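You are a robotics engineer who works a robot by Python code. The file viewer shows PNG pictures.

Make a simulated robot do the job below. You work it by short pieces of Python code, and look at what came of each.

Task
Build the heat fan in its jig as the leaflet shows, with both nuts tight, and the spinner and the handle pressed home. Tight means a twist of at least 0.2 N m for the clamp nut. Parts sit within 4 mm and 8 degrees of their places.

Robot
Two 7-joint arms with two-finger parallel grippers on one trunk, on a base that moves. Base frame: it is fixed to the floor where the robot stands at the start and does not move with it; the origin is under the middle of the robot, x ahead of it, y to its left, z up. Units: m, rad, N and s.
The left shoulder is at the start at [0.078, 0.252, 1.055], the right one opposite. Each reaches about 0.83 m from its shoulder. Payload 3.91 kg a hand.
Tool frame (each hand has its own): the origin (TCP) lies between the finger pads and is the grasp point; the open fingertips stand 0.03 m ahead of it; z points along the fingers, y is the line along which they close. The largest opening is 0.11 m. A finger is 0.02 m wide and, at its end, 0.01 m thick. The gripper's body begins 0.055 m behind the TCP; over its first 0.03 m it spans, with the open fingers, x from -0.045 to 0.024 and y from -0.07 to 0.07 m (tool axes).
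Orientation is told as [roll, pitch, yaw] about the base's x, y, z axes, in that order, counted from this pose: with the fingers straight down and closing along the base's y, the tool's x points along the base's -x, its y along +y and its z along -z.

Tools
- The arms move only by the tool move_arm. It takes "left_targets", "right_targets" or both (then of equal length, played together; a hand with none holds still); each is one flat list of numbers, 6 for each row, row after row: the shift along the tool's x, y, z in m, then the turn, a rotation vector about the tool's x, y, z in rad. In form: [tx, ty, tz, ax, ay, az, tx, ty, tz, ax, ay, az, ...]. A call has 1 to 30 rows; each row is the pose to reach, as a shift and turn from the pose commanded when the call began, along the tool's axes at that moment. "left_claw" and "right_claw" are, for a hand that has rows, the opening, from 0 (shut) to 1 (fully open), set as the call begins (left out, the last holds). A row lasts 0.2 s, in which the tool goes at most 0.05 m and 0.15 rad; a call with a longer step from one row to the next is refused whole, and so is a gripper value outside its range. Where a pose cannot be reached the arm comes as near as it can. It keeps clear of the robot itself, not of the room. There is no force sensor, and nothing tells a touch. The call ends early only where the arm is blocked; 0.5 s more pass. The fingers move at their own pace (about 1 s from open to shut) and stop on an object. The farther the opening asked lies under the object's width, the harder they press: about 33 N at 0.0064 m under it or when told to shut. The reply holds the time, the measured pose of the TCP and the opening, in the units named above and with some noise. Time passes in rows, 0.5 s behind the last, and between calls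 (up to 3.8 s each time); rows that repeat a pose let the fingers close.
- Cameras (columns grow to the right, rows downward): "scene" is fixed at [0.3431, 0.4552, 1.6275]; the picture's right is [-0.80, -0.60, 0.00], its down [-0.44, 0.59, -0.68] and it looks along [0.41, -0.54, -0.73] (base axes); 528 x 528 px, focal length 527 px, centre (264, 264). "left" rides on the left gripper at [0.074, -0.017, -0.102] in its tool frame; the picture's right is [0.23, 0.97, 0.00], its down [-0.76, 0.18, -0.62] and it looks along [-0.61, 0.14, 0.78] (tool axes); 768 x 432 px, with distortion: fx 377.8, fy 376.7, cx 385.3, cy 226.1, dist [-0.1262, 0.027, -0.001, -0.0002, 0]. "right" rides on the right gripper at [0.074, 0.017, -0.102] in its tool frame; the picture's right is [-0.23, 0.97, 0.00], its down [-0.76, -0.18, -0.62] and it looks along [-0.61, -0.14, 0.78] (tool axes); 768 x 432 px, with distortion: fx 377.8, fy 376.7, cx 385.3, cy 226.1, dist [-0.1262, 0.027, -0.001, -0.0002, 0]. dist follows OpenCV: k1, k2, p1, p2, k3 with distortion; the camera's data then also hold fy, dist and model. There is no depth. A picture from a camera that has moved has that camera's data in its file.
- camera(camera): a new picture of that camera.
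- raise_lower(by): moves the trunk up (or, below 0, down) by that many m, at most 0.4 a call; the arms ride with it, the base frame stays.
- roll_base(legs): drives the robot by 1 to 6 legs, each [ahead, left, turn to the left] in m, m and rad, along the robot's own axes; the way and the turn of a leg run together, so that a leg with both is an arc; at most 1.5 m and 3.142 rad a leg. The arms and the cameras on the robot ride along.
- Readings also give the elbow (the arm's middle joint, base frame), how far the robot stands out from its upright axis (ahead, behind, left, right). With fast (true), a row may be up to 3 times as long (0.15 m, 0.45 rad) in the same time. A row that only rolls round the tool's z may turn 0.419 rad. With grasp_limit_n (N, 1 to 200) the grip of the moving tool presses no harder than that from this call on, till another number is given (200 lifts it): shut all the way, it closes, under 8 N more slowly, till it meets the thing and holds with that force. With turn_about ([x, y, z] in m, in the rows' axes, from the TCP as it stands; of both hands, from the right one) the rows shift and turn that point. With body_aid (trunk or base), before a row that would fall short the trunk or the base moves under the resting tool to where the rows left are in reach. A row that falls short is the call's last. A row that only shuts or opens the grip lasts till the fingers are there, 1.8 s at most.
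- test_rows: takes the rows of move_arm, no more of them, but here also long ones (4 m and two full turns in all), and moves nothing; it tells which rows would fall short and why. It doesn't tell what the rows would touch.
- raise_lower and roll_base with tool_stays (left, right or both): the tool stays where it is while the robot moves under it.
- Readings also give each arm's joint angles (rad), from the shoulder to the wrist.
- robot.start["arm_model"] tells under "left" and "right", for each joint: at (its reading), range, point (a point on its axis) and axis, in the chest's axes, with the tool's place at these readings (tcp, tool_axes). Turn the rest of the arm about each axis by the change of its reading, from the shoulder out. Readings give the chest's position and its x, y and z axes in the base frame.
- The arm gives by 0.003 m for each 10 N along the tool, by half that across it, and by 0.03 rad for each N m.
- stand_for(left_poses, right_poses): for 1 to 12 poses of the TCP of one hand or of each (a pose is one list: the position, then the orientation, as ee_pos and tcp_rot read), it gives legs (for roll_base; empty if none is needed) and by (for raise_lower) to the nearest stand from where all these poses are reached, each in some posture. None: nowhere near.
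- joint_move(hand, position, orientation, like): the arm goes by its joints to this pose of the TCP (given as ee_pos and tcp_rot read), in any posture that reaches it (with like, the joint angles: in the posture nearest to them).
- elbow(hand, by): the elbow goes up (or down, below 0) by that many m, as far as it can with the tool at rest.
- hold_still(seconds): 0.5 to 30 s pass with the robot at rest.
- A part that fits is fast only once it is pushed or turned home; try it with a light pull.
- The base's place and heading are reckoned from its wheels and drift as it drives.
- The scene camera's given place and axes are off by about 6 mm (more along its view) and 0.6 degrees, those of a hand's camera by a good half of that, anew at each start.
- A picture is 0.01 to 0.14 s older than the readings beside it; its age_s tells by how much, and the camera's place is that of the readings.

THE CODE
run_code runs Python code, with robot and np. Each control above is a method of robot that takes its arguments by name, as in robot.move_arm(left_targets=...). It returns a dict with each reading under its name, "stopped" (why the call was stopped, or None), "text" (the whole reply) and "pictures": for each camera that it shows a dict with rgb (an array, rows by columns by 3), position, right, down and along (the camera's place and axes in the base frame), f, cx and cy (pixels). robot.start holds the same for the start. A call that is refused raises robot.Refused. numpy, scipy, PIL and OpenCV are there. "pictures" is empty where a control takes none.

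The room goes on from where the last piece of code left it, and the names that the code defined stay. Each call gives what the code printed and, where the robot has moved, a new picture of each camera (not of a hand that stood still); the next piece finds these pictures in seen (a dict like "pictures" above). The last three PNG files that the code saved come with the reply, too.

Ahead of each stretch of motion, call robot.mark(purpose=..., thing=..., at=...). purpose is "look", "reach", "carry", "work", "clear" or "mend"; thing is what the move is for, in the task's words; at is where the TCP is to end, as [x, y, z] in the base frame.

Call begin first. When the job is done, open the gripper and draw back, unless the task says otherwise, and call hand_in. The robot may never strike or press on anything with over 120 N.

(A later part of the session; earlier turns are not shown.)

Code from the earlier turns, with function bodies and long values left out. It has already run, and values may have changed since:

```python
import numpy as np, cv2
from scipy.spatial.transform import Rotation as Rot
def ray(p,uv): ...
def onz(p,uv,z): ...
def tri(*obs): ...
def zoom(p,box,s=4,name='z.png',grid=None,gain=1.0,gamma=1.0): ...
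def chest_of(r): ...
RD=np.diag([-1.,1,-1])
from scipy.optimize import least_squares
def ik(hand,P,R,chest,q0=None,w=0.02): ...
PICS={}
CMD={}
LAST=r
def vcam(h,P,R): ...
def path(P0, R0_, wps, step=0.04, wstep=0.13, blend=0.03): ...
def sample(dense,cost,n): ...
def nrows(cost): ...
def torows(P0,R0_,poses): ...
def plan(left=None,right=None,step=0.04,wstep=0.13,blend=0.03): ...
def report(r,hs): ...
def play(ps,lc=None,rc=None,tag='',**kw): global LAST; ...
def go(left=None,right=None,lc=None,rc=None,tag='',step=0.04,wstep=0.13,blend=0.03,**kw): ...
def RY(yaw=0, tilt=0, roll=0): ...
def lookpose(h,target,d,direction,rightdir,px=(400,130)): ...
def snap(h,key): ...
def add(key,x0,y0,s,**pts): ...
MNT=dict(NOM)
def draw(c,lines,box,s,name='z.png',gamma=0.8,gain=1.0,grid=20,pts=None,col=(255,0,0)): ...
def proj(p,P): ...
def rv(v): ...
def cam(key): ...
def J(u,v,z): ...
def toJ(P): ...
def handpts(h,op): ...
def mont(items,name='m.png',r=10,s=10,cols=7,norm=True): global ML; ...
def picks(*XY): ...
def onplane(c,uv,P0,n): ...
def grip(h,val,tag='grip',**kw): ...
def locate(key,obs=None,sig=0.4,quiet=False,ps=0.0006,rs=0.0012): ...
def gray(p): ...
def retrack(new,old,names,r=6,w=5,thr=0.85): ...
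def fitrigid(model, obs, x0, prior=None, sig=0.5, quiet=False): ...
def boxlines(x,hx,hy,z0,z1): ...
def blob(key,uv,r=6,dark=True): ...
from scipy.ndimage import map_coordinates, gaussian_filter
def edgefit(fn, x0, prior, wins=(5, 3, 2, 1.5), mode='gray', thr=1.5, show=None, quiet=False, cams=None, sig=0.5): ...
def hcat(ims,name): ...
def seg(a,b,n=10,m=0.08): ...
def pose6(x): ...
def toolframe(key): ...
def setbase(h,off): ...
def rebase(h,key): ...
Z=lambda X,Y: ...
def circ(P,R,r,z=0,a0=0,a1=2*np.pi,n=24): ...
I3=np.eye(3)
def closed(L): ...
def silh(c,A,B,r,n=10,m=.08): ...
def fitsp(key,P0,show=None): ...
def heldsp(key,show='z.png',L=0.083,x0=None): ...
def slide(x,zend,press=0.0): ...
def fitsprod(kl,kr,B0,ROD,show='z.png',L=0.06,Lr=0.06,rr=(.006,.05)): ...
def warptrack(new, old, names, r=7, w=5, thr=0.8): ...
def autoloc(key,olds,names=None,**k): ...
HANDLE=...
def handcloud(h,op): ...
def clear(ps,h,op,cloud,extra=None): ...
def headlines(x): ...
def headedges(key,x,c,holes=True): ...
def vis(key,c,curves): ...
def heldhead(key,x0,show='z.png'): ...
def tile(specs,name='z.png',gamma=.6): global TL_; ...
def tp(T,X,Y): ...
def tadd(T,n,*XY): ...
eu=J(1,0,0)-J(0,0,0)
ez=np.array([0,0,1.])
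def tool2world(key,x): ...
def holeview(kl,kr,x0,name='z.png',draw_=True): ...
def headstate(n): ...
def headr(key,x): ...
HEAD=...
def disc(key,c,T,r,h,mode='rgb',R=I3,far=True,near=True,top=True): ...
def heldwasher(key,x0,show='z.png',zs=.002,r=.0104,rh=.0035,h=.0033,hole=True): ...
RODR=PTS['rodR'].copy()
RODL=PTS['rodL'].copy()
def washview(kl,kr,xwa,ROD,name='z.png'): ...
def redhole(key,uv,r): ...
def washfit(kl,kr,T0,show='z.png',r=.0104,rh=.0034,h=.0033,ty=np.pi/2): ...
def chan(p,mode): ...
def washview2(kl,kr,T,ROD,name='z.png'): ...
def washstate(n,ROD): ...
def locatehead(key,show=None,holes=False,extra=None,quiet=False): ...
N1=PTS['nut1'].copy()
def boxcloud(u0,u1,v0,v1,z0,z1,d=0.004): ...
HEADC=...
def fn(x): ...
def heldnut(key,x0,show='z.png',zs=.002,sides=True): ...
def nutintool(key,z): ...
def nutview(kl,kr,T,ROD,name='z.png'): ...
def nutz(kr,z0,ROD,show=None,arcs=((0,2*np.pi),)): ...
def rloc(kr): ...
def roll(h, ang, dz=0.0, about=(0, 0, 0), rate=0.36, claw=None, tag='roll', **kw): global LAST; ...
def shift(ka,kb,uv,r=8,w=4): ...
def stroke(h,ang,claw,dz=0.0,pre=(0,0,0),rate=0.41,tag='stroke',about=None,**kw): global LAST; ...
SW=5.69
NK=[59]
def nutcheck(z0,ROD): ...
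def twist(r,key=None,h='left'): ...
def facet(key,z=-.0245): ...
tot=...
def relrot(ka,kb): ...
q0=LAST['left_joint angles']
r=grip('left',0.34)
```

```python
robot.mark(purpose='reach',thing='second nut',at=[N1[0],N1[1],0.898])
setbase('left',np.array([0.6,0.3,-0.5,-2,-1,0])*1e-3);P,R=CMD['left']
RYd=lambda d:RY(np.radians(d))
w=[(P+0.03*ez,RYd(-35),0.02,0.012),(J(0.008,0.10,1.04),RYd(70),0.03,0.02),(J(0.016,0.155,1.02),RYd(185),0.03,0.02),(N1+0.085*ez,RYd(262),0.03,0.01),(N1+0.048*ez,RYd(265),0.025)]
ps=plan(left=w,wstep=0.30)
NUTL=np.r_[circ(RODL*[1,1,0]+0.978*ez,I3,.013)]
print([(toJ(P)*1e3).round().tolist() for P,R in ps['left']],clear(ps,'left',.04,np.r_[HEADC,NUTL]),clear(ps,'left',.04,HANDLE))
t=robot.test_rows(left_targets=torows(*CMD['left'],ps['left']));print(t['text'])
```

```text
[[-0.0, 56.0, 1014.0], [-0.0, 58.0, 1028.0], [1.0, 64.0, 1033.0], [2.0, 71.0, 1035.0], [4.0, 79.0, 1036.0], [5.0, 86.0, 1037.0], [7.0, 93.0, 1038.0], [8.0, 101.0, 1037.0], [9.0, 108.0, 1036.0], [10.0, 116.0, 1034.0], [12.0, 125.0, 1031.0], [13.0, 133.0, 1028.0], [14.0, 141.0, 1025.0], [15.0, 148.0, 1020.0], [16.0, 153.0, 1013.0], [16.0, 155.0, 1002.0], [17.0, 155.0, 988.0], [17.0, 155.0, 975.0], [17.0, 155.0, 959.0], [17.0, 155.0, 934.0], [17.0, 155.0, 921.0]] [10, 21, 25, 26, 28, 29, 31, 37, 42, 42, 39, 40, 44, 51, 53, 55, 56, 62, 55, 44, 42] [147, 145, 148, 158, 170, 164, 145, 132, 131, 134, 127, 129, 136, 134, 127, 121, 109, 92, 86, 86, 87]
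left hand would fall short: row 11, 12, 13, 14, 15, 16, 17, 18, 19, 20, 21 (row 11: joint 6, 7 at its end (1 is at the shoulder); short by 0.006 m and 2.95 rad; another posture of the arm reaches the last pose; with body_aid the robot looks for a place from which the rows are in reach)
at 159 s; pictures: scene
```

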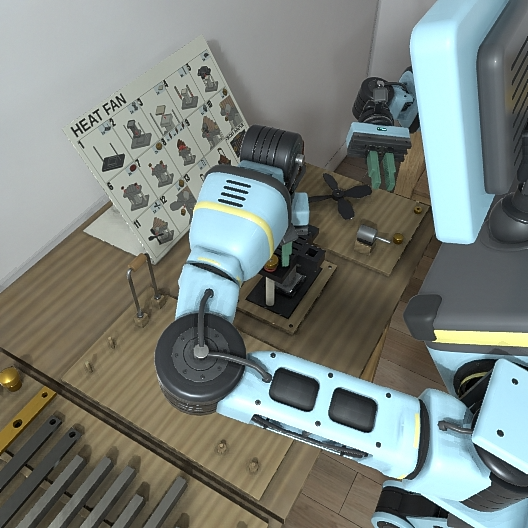

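```python
import inspect
def torows(P0,R0_,poses):
    out=[];prev=np.zeros(3)
    for p,r in poses:
        v=Rot.from_matrix(R0_.T@r).as_rotvec();a=np.linalg.norm(v)
        if a>1e-6:
            alt=v*(a-2*np.pi)/a
            if np.linalg.norm(alt-prev)<np.linalg.norm(v-prev): v=alt
        prev=v
        out+= [float(round(x,6)) for x in np.r_[R0_.T@(p-P0),v]]
    return out
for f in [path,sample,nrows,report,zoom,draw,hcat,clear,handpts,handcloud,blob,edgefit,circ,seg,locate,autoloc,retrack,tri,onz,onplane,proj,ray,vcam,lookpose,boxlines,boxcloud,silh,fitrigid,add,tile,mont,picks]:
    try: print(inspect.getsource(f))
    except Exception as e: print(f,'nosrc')
```

```text
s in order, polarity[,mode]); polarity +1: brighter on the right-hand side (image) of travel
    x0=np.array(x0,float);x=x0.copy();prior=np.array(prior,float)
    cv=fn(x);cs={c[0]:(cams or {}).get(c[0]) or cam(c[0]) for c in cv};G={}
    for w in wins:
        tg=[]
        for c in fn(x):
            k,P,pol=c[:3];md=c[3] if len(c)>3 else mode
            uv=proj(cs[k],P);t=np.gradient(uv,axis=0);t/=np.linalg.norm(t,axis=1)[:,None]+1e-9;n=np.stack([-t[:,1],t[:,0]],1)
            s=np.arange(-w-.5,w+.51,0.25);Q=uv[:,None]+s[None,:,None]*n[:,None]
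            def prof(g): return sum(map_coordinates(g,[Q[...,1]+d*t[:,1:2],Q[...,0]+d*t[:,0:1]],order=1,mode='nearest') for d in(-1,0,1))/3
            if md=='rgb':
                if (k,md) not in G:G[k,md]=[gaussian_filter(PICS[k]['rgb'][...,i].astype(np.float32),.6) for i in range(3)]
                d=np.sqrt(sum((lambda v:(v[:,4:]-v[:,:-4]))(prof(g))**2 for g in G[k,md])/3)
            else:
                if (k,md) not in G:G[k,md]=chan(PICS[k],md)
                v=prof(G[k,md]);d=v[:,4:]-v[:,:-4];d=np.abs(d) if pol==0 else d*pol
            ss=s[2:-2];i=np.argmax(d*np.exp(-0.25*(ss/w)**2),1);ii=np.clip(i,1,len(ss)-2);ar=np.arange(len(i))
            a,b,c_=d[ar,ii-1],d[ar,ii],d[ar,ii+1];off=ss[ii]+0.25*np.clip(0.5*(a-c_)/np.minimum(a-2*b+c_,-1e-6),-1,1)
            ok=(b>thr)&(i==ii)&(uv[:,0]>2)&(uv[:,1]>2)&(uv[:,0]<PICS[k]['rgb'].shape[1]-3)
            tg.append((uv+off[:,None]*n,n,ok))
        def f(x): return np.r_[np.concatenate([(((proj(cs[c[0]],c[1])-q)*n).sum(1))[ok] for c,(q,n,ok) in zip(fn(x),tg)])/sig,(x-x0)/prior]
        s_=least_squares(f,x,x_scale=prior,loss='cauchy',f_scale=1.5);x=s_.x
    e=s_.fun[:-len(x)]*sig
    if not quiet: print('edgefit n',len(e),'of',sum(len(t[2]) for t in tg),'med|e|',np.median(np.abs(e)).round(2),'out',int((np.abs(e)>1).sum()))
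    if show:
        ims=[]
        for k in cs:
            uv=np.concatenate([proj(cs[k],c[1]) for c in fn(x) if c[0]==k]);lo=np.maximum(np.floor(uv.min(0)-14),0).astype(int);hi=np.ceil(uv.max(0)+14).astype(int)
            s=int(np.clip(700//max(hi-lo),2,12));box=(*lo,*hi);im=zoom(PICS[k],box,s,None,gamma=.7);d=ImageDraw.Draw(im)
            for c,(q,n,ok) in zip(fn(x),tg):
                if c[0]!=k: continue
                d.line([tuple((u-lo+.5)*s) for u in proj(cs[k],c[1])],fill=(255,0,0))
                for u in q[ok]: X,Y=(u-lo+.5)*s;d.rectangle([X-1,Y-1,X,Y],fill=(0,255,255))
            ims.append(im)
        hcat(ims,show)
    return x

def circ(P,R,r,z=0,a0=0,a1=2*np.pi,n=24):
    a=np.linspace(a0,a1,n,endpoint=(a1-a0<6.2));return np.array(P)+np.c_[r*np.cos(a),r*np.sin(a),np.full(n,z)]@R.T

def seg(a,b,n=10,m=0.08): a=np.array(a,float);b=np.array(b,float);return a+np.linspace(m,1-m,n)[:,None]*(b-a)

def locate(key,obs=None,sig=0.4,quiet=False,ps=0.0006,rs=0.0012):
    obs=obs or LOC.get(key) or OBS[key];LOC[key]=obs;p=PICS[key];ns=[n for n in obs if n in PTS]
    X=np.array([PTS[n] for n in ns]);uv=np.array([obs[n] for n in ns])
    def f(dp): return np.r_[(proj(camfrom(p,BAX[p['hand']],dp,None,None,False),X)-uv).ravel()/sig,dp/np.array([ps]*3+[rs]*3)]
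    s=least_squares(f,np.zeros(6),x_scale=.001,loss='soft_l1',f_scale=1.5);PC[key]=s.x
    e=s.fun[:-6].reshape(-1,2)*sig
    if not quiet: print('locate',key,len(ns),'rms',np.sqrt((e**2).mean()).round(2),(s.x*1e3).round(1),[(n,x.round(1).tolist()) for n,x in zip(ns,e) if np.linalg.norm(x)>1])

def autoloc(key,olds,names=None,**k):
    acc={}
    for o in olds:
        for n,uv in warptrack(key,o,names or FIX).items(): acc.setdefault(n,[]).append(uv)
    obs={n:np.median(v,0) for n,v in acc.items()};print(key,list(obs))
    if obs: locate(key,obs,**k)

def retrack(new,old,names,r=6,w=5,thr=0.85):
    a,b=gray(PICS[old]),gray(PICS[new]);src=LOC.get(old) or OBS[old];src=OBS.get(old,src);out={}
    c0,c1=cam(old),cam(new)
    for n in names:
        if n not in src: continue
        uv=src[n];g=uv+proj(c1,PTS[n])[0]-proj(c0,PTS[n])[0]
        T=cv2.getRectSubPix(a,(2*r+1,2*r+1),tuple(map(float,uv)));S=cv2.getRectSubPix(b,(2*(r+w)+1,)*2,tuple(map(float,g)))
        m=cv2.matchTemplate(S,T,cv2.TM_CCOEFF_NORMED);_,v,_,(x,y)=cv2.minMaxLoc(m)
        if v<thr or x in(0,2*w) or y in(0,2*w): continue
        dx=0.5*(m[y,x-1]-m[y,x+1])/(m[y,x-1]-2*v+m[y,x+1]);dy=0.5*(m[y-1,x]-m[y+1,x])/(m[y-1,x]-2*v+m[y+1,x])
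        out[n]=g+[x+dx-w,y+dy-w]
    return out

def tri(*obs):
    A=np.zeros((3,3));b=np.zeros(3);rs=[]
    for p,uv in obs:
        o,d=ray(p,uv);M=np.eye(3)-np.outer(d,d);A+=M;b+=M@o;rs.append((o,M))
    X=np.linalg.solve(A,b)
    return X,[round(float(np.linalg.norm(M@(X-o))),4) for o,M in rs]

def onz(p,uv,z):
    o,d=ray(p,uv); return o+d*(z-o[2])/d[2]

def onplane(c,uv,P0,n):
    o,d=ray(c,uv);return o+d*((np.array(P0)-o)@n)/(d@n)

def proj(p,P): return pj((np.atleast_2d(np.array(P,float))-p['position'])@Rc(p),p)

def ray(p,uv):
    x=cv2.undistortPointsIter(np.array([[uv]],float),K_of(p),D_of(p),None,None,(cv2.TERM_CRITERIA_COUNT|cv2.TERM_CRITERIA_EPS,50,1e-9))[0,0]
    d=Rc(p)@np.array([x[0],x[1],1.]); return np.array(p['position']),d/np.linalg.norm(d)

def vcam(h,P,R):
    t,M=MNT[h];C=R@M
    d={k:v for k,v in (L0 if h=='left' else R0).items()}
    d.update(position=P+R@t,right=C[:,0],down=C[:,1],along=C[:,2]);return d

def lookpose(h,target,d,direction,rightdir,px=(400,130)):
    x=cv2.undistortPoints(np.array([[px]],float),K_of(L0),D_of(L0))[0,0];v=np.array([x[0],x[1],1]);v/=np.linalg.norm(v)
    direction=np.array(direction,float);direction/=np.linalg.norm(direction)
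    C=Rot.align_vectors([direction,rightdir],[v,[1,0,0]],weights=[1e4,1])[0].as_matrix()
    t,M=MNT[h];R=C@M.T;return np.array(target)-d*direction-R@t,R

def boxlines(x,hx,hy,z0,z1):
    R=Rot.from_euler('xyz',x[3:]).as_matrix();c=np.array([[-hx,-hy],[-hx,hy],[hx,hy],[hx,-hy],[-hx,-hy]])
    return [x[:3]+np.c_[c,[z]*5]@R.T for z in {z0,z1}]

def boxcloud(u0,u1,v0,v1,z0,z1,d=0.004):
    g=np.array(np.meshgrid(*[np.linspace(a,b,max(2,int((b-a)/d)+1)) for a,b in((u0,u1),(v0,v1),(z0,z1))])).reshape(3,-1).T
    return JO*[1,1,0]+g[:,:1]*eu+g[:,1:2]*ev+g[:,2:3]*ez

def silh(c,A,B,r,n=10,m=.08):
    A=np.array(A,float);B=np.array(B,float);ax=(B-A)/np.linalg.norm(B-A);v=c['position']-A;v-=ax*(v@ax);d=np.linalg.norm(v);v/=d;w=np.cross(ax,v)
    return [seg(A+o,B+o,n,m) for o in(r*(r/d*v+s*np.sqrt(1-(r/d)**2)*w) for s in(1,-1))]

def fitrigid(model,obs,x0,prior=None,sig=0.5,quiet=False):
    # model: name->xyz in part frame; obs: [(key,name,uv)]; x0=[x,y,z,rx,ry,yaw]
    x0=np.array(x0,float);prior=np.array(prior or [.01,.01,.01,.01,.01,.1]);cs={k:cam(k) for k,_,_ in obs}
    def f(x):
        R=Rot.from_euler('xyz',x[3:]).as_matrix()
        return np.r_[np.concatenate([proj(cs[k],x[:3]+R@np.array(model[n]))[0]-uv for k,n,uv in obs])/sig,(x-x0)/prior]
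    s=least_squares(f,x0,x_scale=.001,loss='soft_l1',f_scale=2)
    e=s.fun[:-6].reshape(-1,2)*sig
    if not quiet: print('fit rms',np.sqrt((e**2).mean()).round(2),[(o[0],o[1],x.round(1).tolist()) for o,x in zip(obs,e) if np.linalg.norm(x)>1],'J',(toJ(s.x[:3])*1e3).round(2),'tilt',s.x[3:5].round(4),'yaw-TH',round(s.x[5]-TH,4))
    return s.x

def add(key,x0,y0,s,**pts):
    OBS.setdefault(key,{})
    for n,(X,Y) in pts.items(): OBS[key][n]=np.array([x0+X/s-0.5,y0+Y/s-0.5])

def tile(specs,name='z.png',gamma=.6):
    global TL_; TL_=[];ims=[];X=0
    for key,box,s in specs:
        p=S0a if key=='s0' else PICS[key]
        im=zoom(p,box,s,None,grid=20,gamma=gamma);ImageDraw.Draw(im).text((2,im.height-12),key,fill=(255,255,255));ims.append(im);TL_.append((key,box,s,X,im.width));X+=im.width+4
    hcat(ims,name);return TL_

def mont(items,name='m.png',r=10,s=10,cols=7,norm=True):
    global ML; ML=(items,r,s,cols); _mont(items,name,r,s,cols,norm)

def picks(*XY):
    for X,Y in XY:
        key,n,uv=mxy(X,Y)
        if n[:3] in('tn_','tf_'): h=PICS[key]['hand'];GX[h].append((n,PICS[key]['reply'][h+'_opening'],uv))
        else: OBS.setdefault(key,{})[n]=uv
at 159 s; pictures: none, as the robot has not moved
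```

```python
snap('scene','s9');c=cam('s9')
print(N1, toJ(N1))
im1=draw(c,[circ(N1,I3,.013)],(60,100,420,460),3,'z.png',grid=20)
print(len(ps['left']))
r=robot.test_rows(left_targets=torows(*CMD['left'],ps['left']));print(r['text'])
```

```text
[0.6921 0.0712 0.8731] [0.0172 0.1553 0.8731]
21
every row is in reach
at 159 s; pictures: scene, z.png
```

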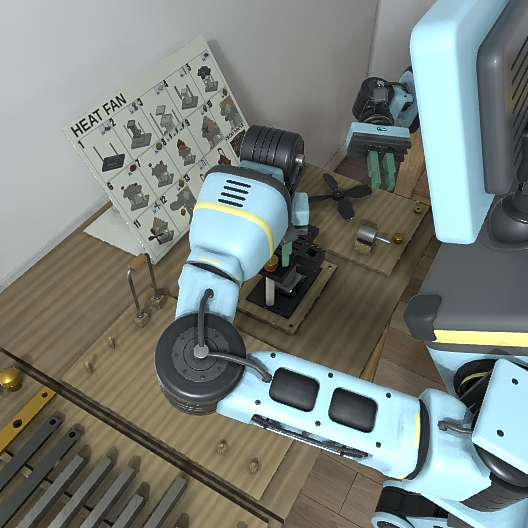

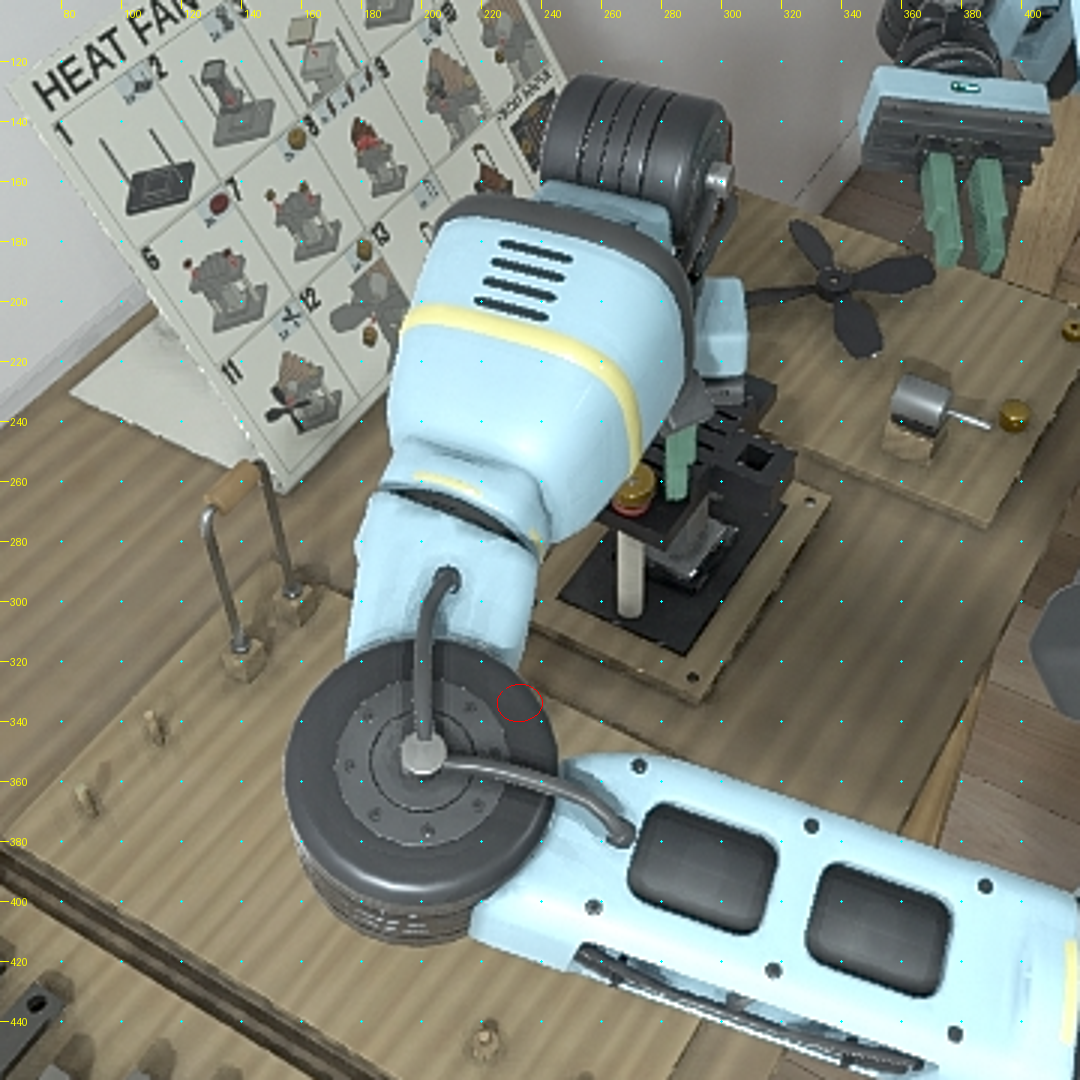

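```python
robot.mark(purpose='reach',thing='second nut',at=(N1+[0,0,0.025]).tolist())
r=play(ps,lc=0.36,tag='to nut2',fast=True)
snap('left','l64');rloc('r64')
c=cam('l64')
draw(c,[circ(N1,I3,.013)],(260,40,520,280),4,'z.png')
```

```text
left cmd [0.6921 0.0712 0.9211] [ 0.     0.    -1.541] | meas-cmd mm [ 1.3 -0.2 -2.1] fk-cmd [ 0.6 -0.3 -0.2] rot [-0.002  0.004 -0.001] open 0.0392 q [ 2.62  0.61 -1.99  1.9  -1.23  1.33  2.65]
t 163.2 stopped None chest [0.2916, -0.1323, 1.0647]
at 163 s; pictures: scene, left, z.png
```

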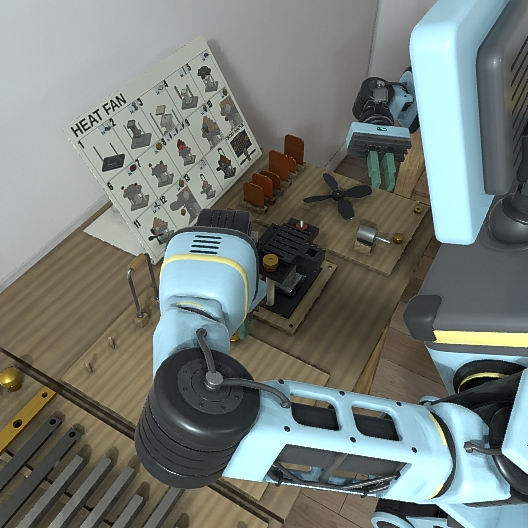

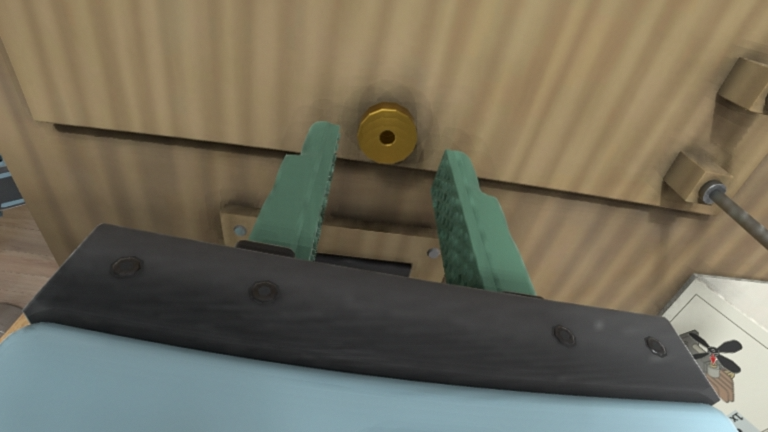

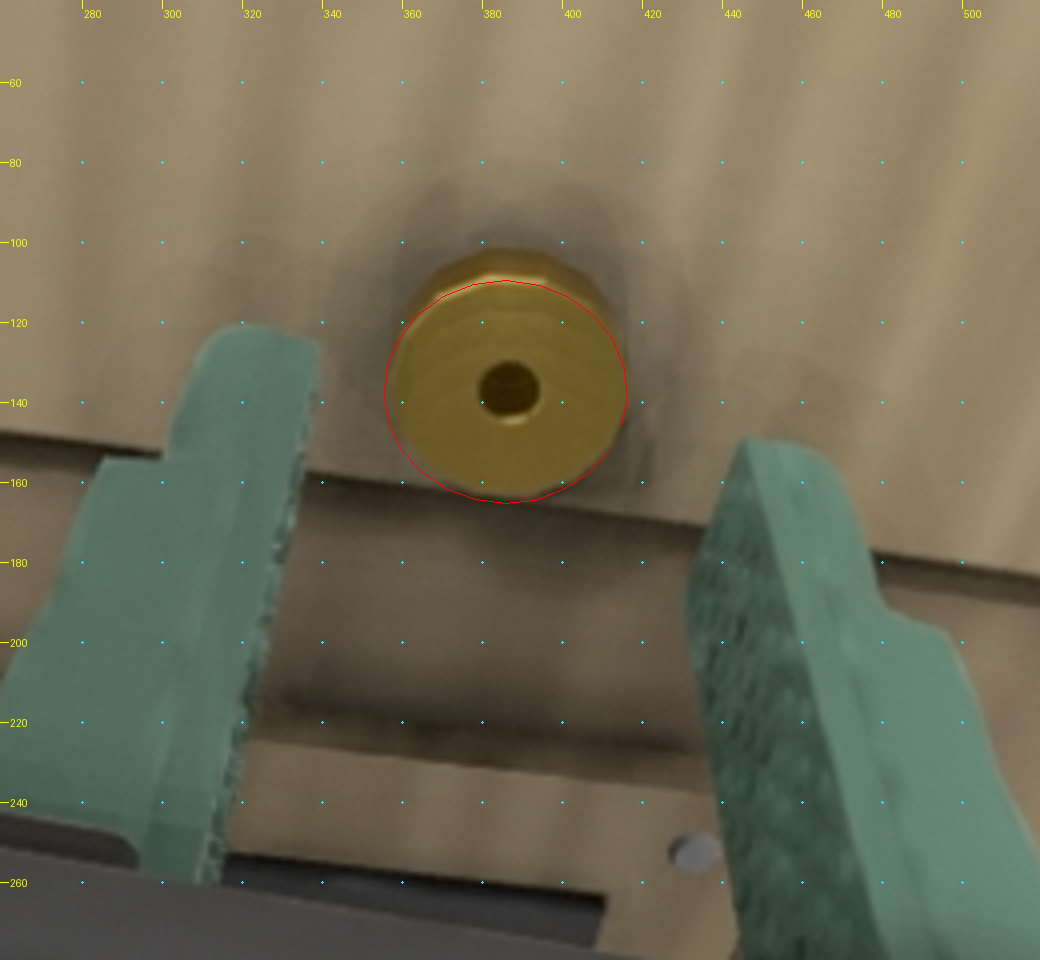

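```python
snap('scene','s10')
uv=blob('l64',(386.5,137),13);off=onz(toolframe('l64'),uv,N1[2]-c['P'][2]);print(off*1e3, c['P']-CMD['left'][0])
P,R=CMD['left']
d=R@RD@np.r_[off[:2],0]
print(d)
go(left=[(P+d*[1,1,0]-0.0232*ez,R,0.015)],tag='down nut2')
grip('left',0.0,grasp_limit_n=20)
snap('left','l65');c=cam('l65');print(c['P'],nutintool('l65',N1[2]-c['P'][2])*1e3)
```

```text
[ -1.0243  -0.6234 -47.3475] [ 0.0009 -0.     -0.0007]
[-0.0007  0.001   0.    ]
left cmd [0.6914 0.0722 0.8979] [ 0.     0.    -1.541] | meas-cmd mm [ 1.1 -0.6  0.1] fk-cmd [ 0.3 -0.4 -0.5] rot [-0.002  0.002 -0.003] open 0.0392 q [ 2.58  0.61 -2.01  1.91 -1.28  1.29  2.66]
t 163.9 stopped None chest [0.2918, -0.1323, 1.0647]
left cmd [0.6914 0.0722 0.8979] [ 0.     0.    -1.541] | meas-cmd mm [ 0.6 -0.2  0.4] fk-cmd [ 0.  -0.4  0.5] rot [-0.002  0.002 -0.003] open 0.0233 q [ 2.58  0.61 -2.01  1.92 -1.28  1.29  2.66]
t 164.8 stopped None chest [0.2918, -0.1323, 1.0647]
[0.6914 0.0722 0.8982] [  1.1141  -0.182  -25.0756]
at 165 s; pictures: scene, left
```

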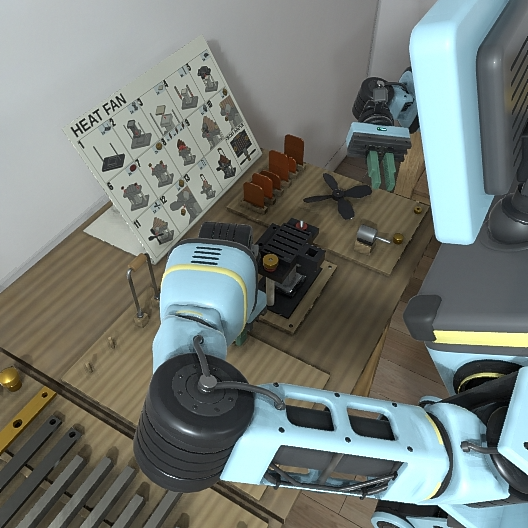

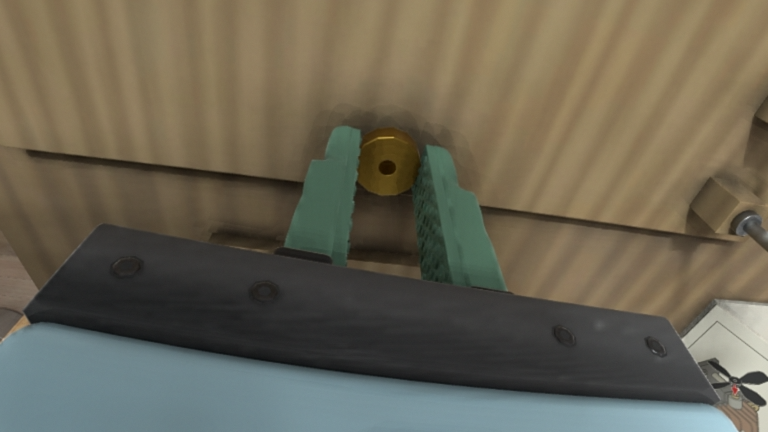

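```python
Pr,Rr=CMD['right'];RC=Pr+handcloud('right',0.016)@Rr.T
print(toJ(RC).min(0),toJ(RC).max(0))
ps_={'left':[(np.r_[RODR[:2],1.005],RYd(a)) for a in range(265,-65,-15)]}
print(clear(ps_,'left',0.037,RC))
ch=chest_of(LAST);q=np.array(LAST['left_joint angles'])
for a in (265,200,130,60,0,-60):
    q,e1,e2,mg,el=ik('left',np.r_[RODR[:2],1.005],RYd(a),ch,q if a==265 else q+np.r_[np.zeros(6),-1.1]);print(a,q.round(2),round(e1,4),round(e2,3),round(mg,2),el.round(3))
im=zoom(PICS['r64'],(0,0,768,432),2,'z.png',gamma=.7)
```

```text
[-0.1288 -0.4335  0.9773] [ 0.0753 -0.1618  1.1591]
[77, 92, 84, 71, 68, 70, 66, 69, 77, 76, 74, 65, 66, 60, 59, 75, 79, 77, 79, 74, 68, 72]
265 [ 2.71  0.03 -1.85  1.47 -0.97  1.41  2.79] 0.0 0.0 0.21 [0.563 0.135 1.228]
200 [ 2.55  0.06 -1.64  1.47 -1.17  1.57  1.75] 0.0 0.0 0.42 [0.585 0.146 1.183]
130 [ 2.53  0.06 -1.62  1.47 -1.18  1.58  0.53] 0.0 0.0 0.42 [0.587 0.146 1.179]
60 [ 2.53  0.06 -1.62  1.47 -1.18  1.59 -0.69] 0.0 0.0 0.42 [0.587 0.146 1.179]
0 [ 2.53  0.06 -1.62  1.47 -1.18  1.59 -1.74] 0.0 0.0 0.42 [0.587 0.146 1.179]
-60 [ 2.45  0.06 -1.51  1.47 -1.27  1.67 -2.75] 0.0 0.0 0.25 [0.595 0.147 1.156]
at 165 s; pictures: z.png
```

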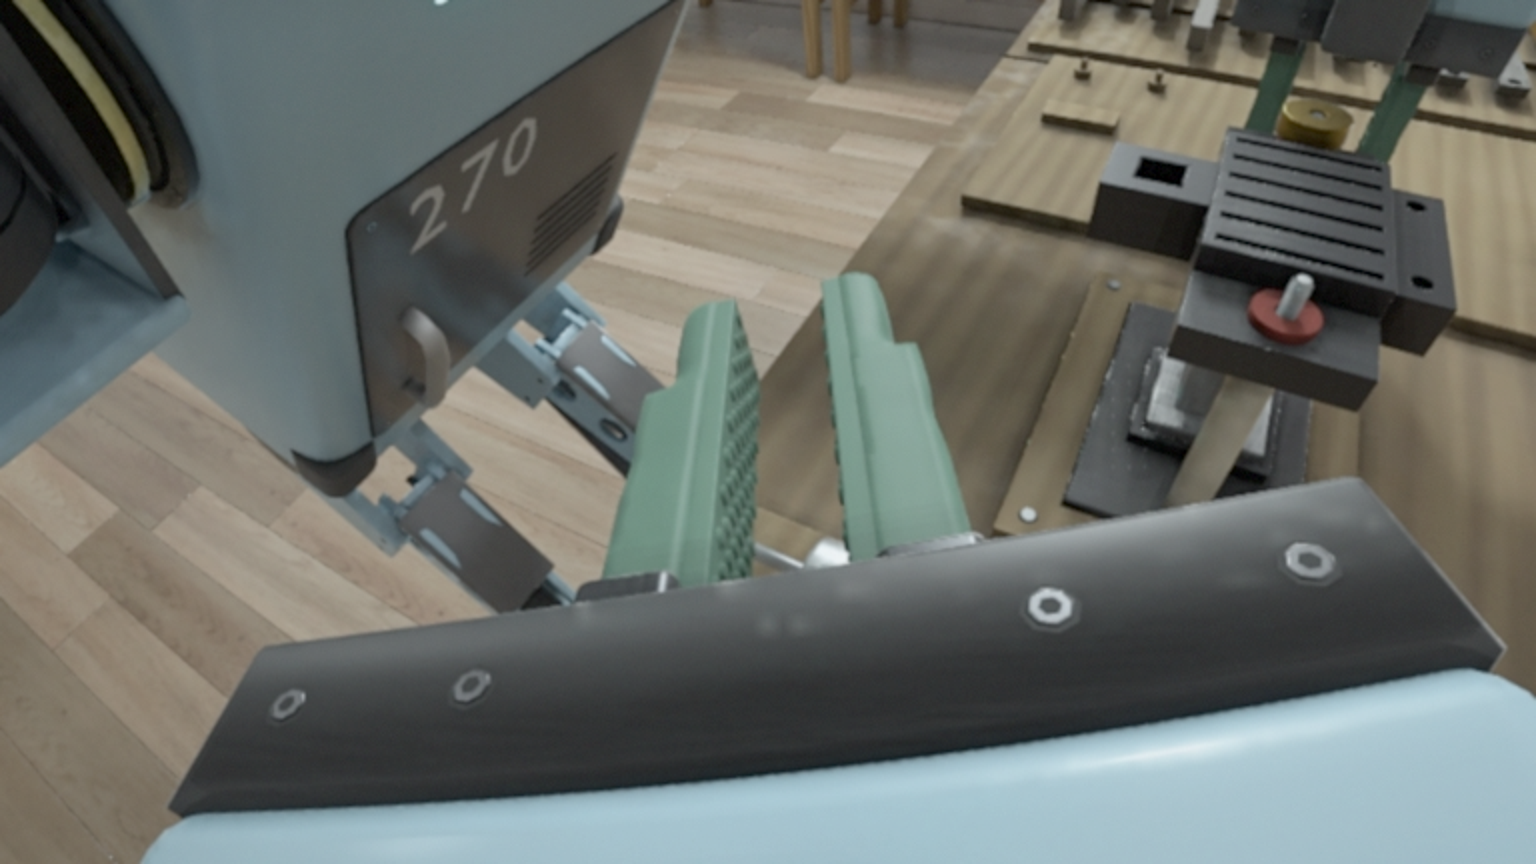

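```python
P,R=CMD['left'];noff=nutintool('l65',-0.0251);dW=R@RD@np.r_[noff[:2],0]
T=np.r_[RODR[:2],1.019]-dW*[1,1,0]
w=[(P+[0,0,.15],R,.04,.04),(T+[0,0,.025],R,.04,.02),(T,R,.015)]
ps=plan(left=w)
extra=np.array([[x,y,0.038] for x in(-.013,.013) for y in(-.013,.013)])
print(clear(ps,'left',0.024,np.r_[HEADC,NUTL],extra),len(ps['left']))
robot.mark(purpose='carry',thing='second nut',at=(T-[0,0,.012]).tolist())
r=play(ps,tag='carry nut2')
snap('left','l66');rloc('r66')
c=cam('l66');noff=nutintool('l66',-0.0251);NP=c['P']+c['R']@RD@noff;print(noff*1e3,toJ(NP)*1e3,toJ(RODR)*1e3)
im1=draw(c,[circ(RODR,I3,.003),circ(NP,I3,.013)],(320,100,460,240),5,None)
im2=draw(cam('r66'),[circ(RODR,I3,.003),circ(NP,I3,.013),circ(NP,I3,.013,-.0128)],(590,60,730,200),5,None)
hcat([im1,im2],'z.png')
```

```text
[43, 58, 72, 68, 41, 31, 29, 36, 30, 17, 10] 11
left cmd [ 0.6996 -0.1394  1.019 ] [ 0.     0.    -1.541] | meas-cmd mm [-0.8 -0.7 -0.1] fk-cmd [ 0.9 -0.4  0.3] rot [-0.002  0.002 -0.003] open 0.0237 q [ 2.68  0.04 -1.76  1.44 -1.02  1.49  2.8 ]
t 167.4 stopped None chest [0.2917, -0.1324, 1.0648]
[  1.1811  -0.133  -25.1   ] [  0.2562 -56.3218 994.0187] [ -0.153  -55.8464 976.9337]
at 167 s; pictures: scene, left, z.png
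```

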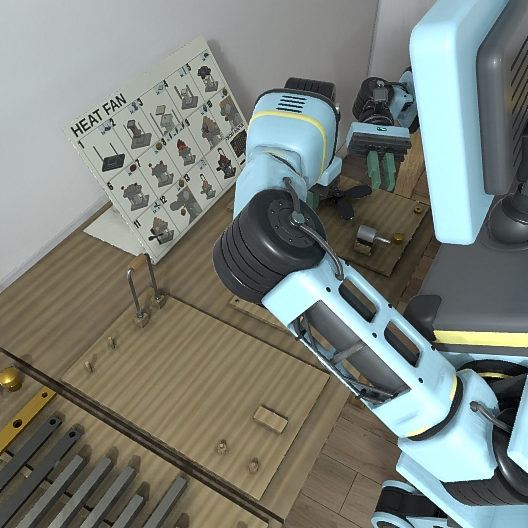

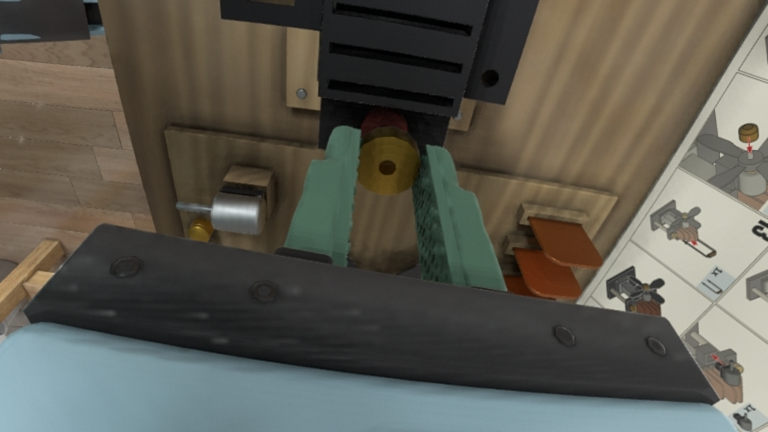

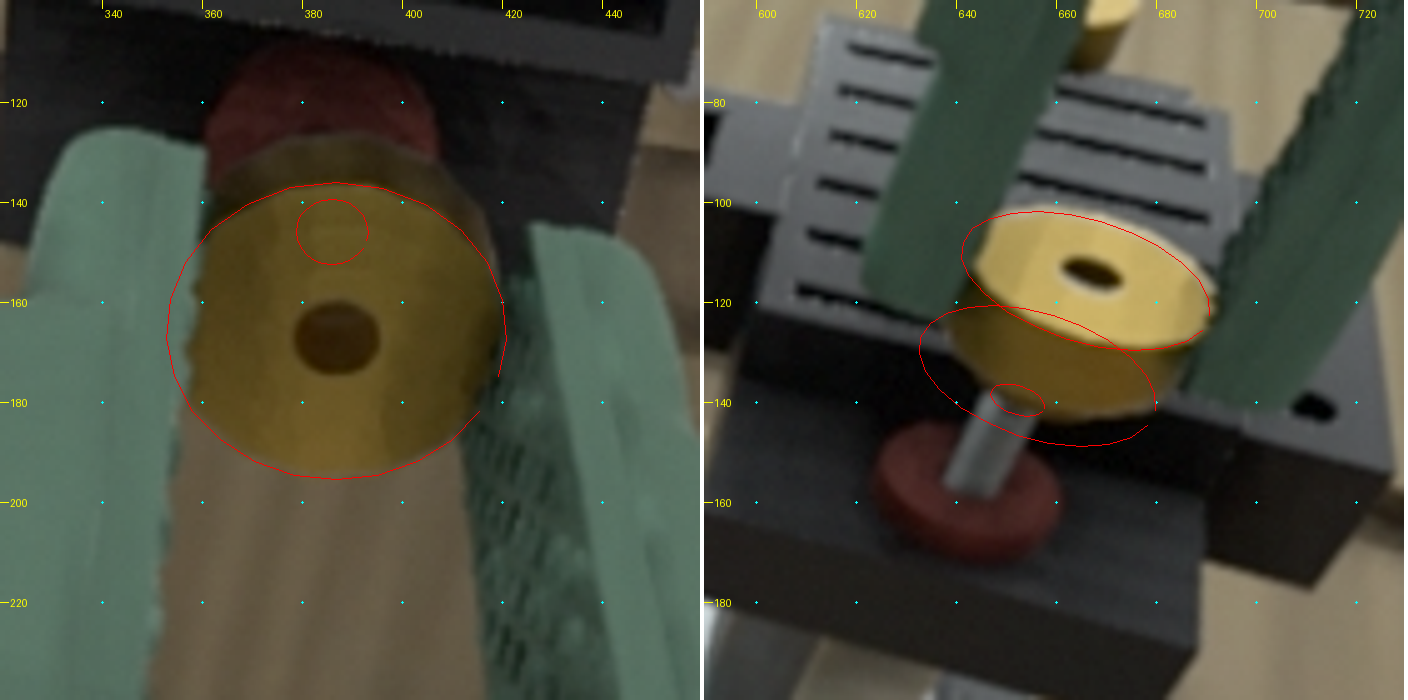

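```python
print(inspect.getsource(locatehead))
locatehead('l66')
c=cam('l66');NP=c['P']+c['R']@RD@noff;print('left view',toJ(NP)*1e3)
def fn(x): return [('r66',circ(np.r_[x[:3]],I3,x[3],0,-2.6,-0.6,12),0,'R'),('r66',circ(np.r_[x[:3]],I3,x[3],0,0.8,2.6,12),0,'R'),('r66',circ(x[:3],I3,.003,n=10),0,'R')]
x=edgefit(fn,[*NP,.0128],[.001,.001,.0003,.0005],wins=(3,2,1.5),show='z.png');print(toJ(x[:3])*1e3,x[3],toJ(RODR)*1e3)
```

```text
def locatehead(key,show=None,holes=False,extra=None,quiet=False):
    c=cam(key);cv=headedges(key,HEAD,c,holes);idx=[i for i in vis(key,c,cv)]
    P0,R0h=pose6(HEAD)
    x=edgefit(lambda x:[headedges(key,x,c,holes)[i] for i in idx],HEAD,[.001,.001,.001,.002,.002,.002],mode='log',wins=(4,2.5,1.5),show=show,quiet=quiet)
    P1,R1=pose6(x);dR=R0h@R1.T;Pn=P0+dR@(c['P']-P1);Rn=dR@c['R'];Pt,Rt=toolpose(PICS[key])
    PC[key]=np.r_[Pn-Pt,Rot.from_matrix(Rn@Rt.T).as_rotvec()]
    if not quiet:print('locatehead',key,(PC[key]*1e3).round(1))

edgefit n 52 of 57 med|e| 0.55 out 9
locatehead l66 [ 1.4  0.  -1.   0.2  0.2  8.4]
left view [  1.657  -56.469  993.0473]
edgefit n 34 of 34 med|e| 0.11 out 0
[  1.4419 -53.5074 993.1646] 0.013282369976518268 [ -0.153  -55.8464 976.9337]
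at 167 s; pictures: z.png
```

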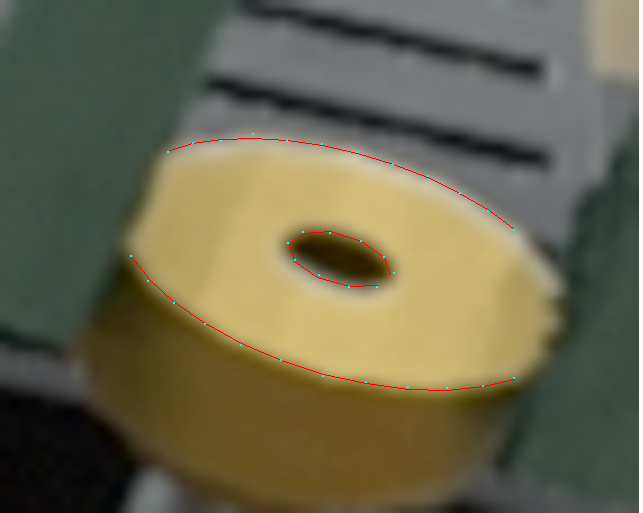

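```python
c4=cam('r64')
def fn(x): return [('r64',L,0,'gray') for L in silh(c4,np.r_[x[:2],.9665],np.r_[x[:2],.975],x[2],8)]+[('r64',circ(np.r_[x[:2],x[3]],I3,x[2]*.9,0,0.2,2.6,8),0,'gray')]
x=edgefit(fn,[*RODR[:2],.003,.9769],[.001,.0005,.0003,.001],wins=(3,2,1.5),show='z.png');print(toJ(np.r_[x[:2],x[3]])*1e3,x[2])
uvr=proj(cam('r66'),J(1.4419e-3,-53.5074e-3,.9931646))[0]
X,e=tri((cam('r66'),uvr),(cam('l66'),blob('l66',(386,167),13)));print(toJ(X)*1e3,e)
draw(cam('l66'),headlines(HEAD),(200,0,560,180),4,'y.png',gamma=.45)
```

```text
edgefit n 24 of 24 med|e| 0.14 out 0
[ -0.3601 -55.8737 976.5673] 0.003160086992877959
[  1.2621 -55.6617 994.3857] [0.0003, 0.0003]
at 167 s; pictures: z.png, y.png
```

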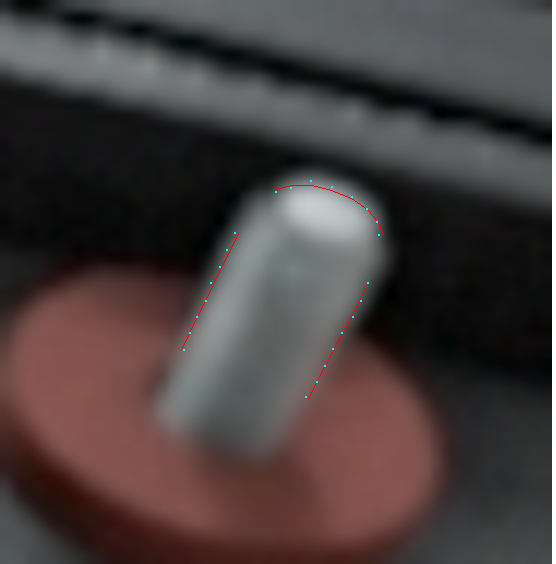

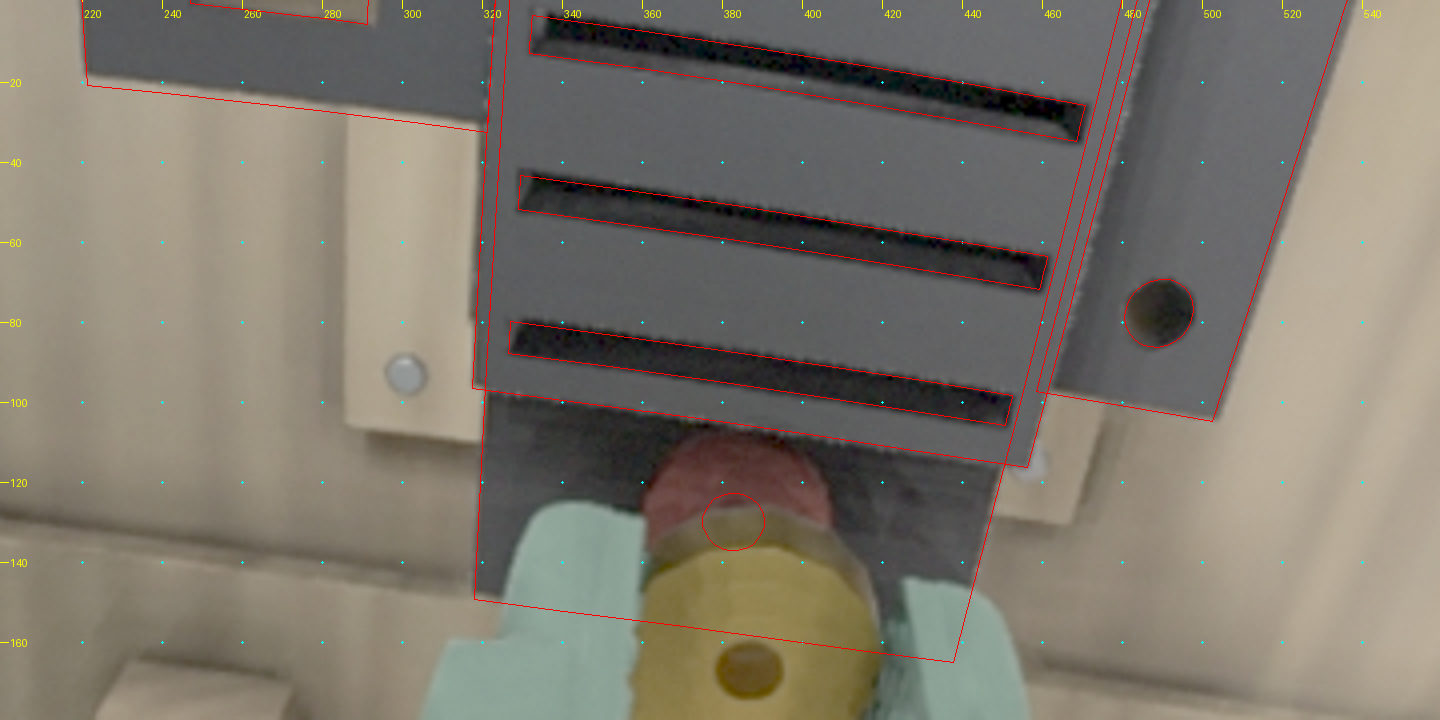

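```python
P,R=CMD['left'];P1=P-0.0013*eu
go(left=[(P1-0.002*ez,R,.004,0),(P1-0.0125*ez,R,.004)],tag='nut2 on')
NK[0]=67
z,off=nutcheck(0.982,RODR)
c=cam('r67');draw(c,[circ(np.r_[RODR[:2],z],I3,.013)],(590,80,730,200),6,'z.png')
```

```text
left cmd [ 0.6983 -0.1395  1.0065] [ 0.     0.    -1.541] | meas-cmd mm [-0.2  0.   0.2] fk-cmd [ 0.7 -0.3  0.2] rot [-0.002  0.003 -0.004] open 0.0237 q [ 2.66  0.04 -1.78  1.47 -1.03  1.46  2.82]
t 168.7 stopped None chest [0.2919, -0.1327, 1.0648]
nut top (side view) [ -0.5417 -55.7707 981.9573] 0.012921764901932272
  nut in tool [  0.7555  -0.2122 -24.4355]
at 169 s; pictures: scene, left, z.png
```

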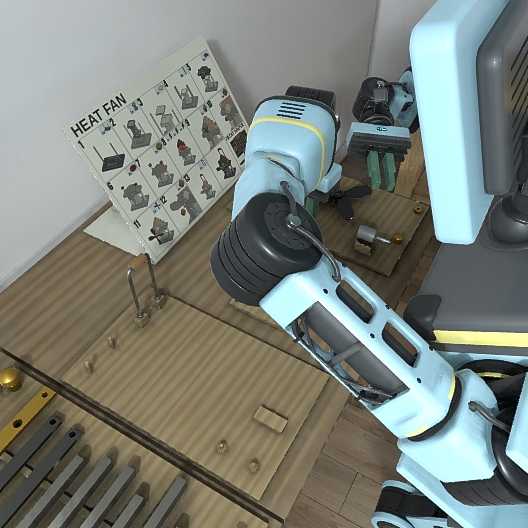

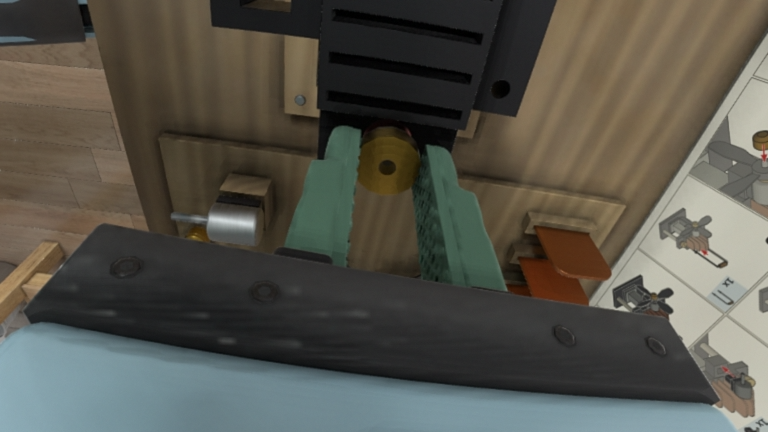

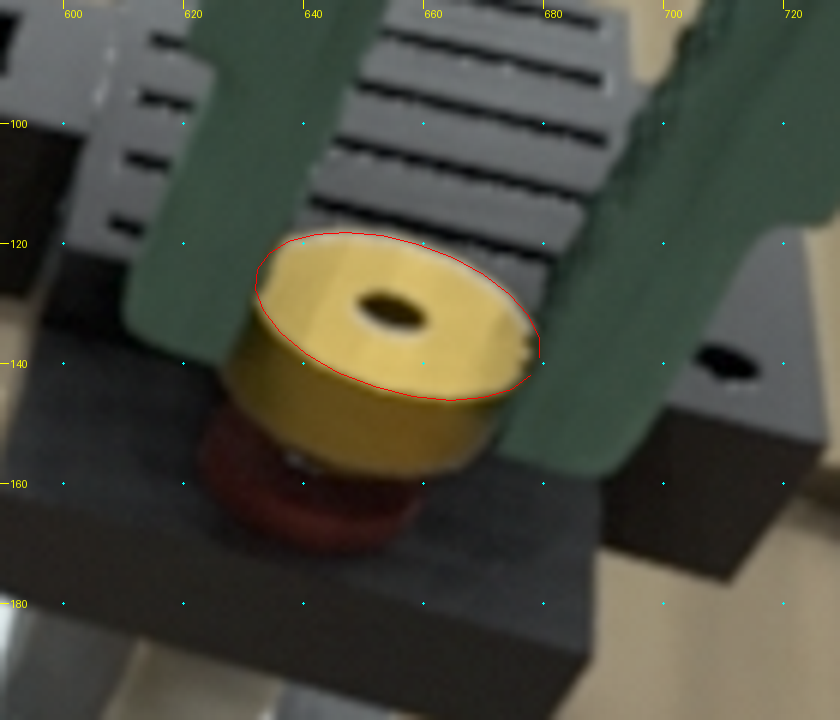

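```python
robot.mark(purpose='work',thing='second nut',at=[*RODR[:2],1.003])
ab=RD.T@np.r_[off[:2],0];print(ab,SW)
r=stroke('left',SW,0.0,dz=0.001,pre=(0,0,0.0017),about=ab)
z,off=nutcheck(0.9812,RODR)
k='r%d'%(NK[0]-1);draw(cam(k),[circ(np.r_[RODR[:2],z],I3,.013)],(590,80,730,200),6,'z.png')
```

```text
[-0.0008 -0.0002  0.    ] 5.69
left cmd [ 0.6979 -0.1395  1.0038] [ 0.     0.    -0.948] | meas-cmd mm [0.7 0.1 1.2] fk-cmd [ 0.3 -0.7  0.6] rot [-0.003  0.    -0.003] open 0.0237 q [ 2.34  0.05 -1.36  1.48 -1.4   1.8  -2.74]
t 172.1 stopped None chest [0.2918, -0.1328, 1.0607]
nut top (side view) [ -0.778  -55.7354 981.2179] 0.01279469723113411
  nut in tool [  0.4472  -0.2625 -23.7113]
at 172 s; pictures: scene, left, z.png
```

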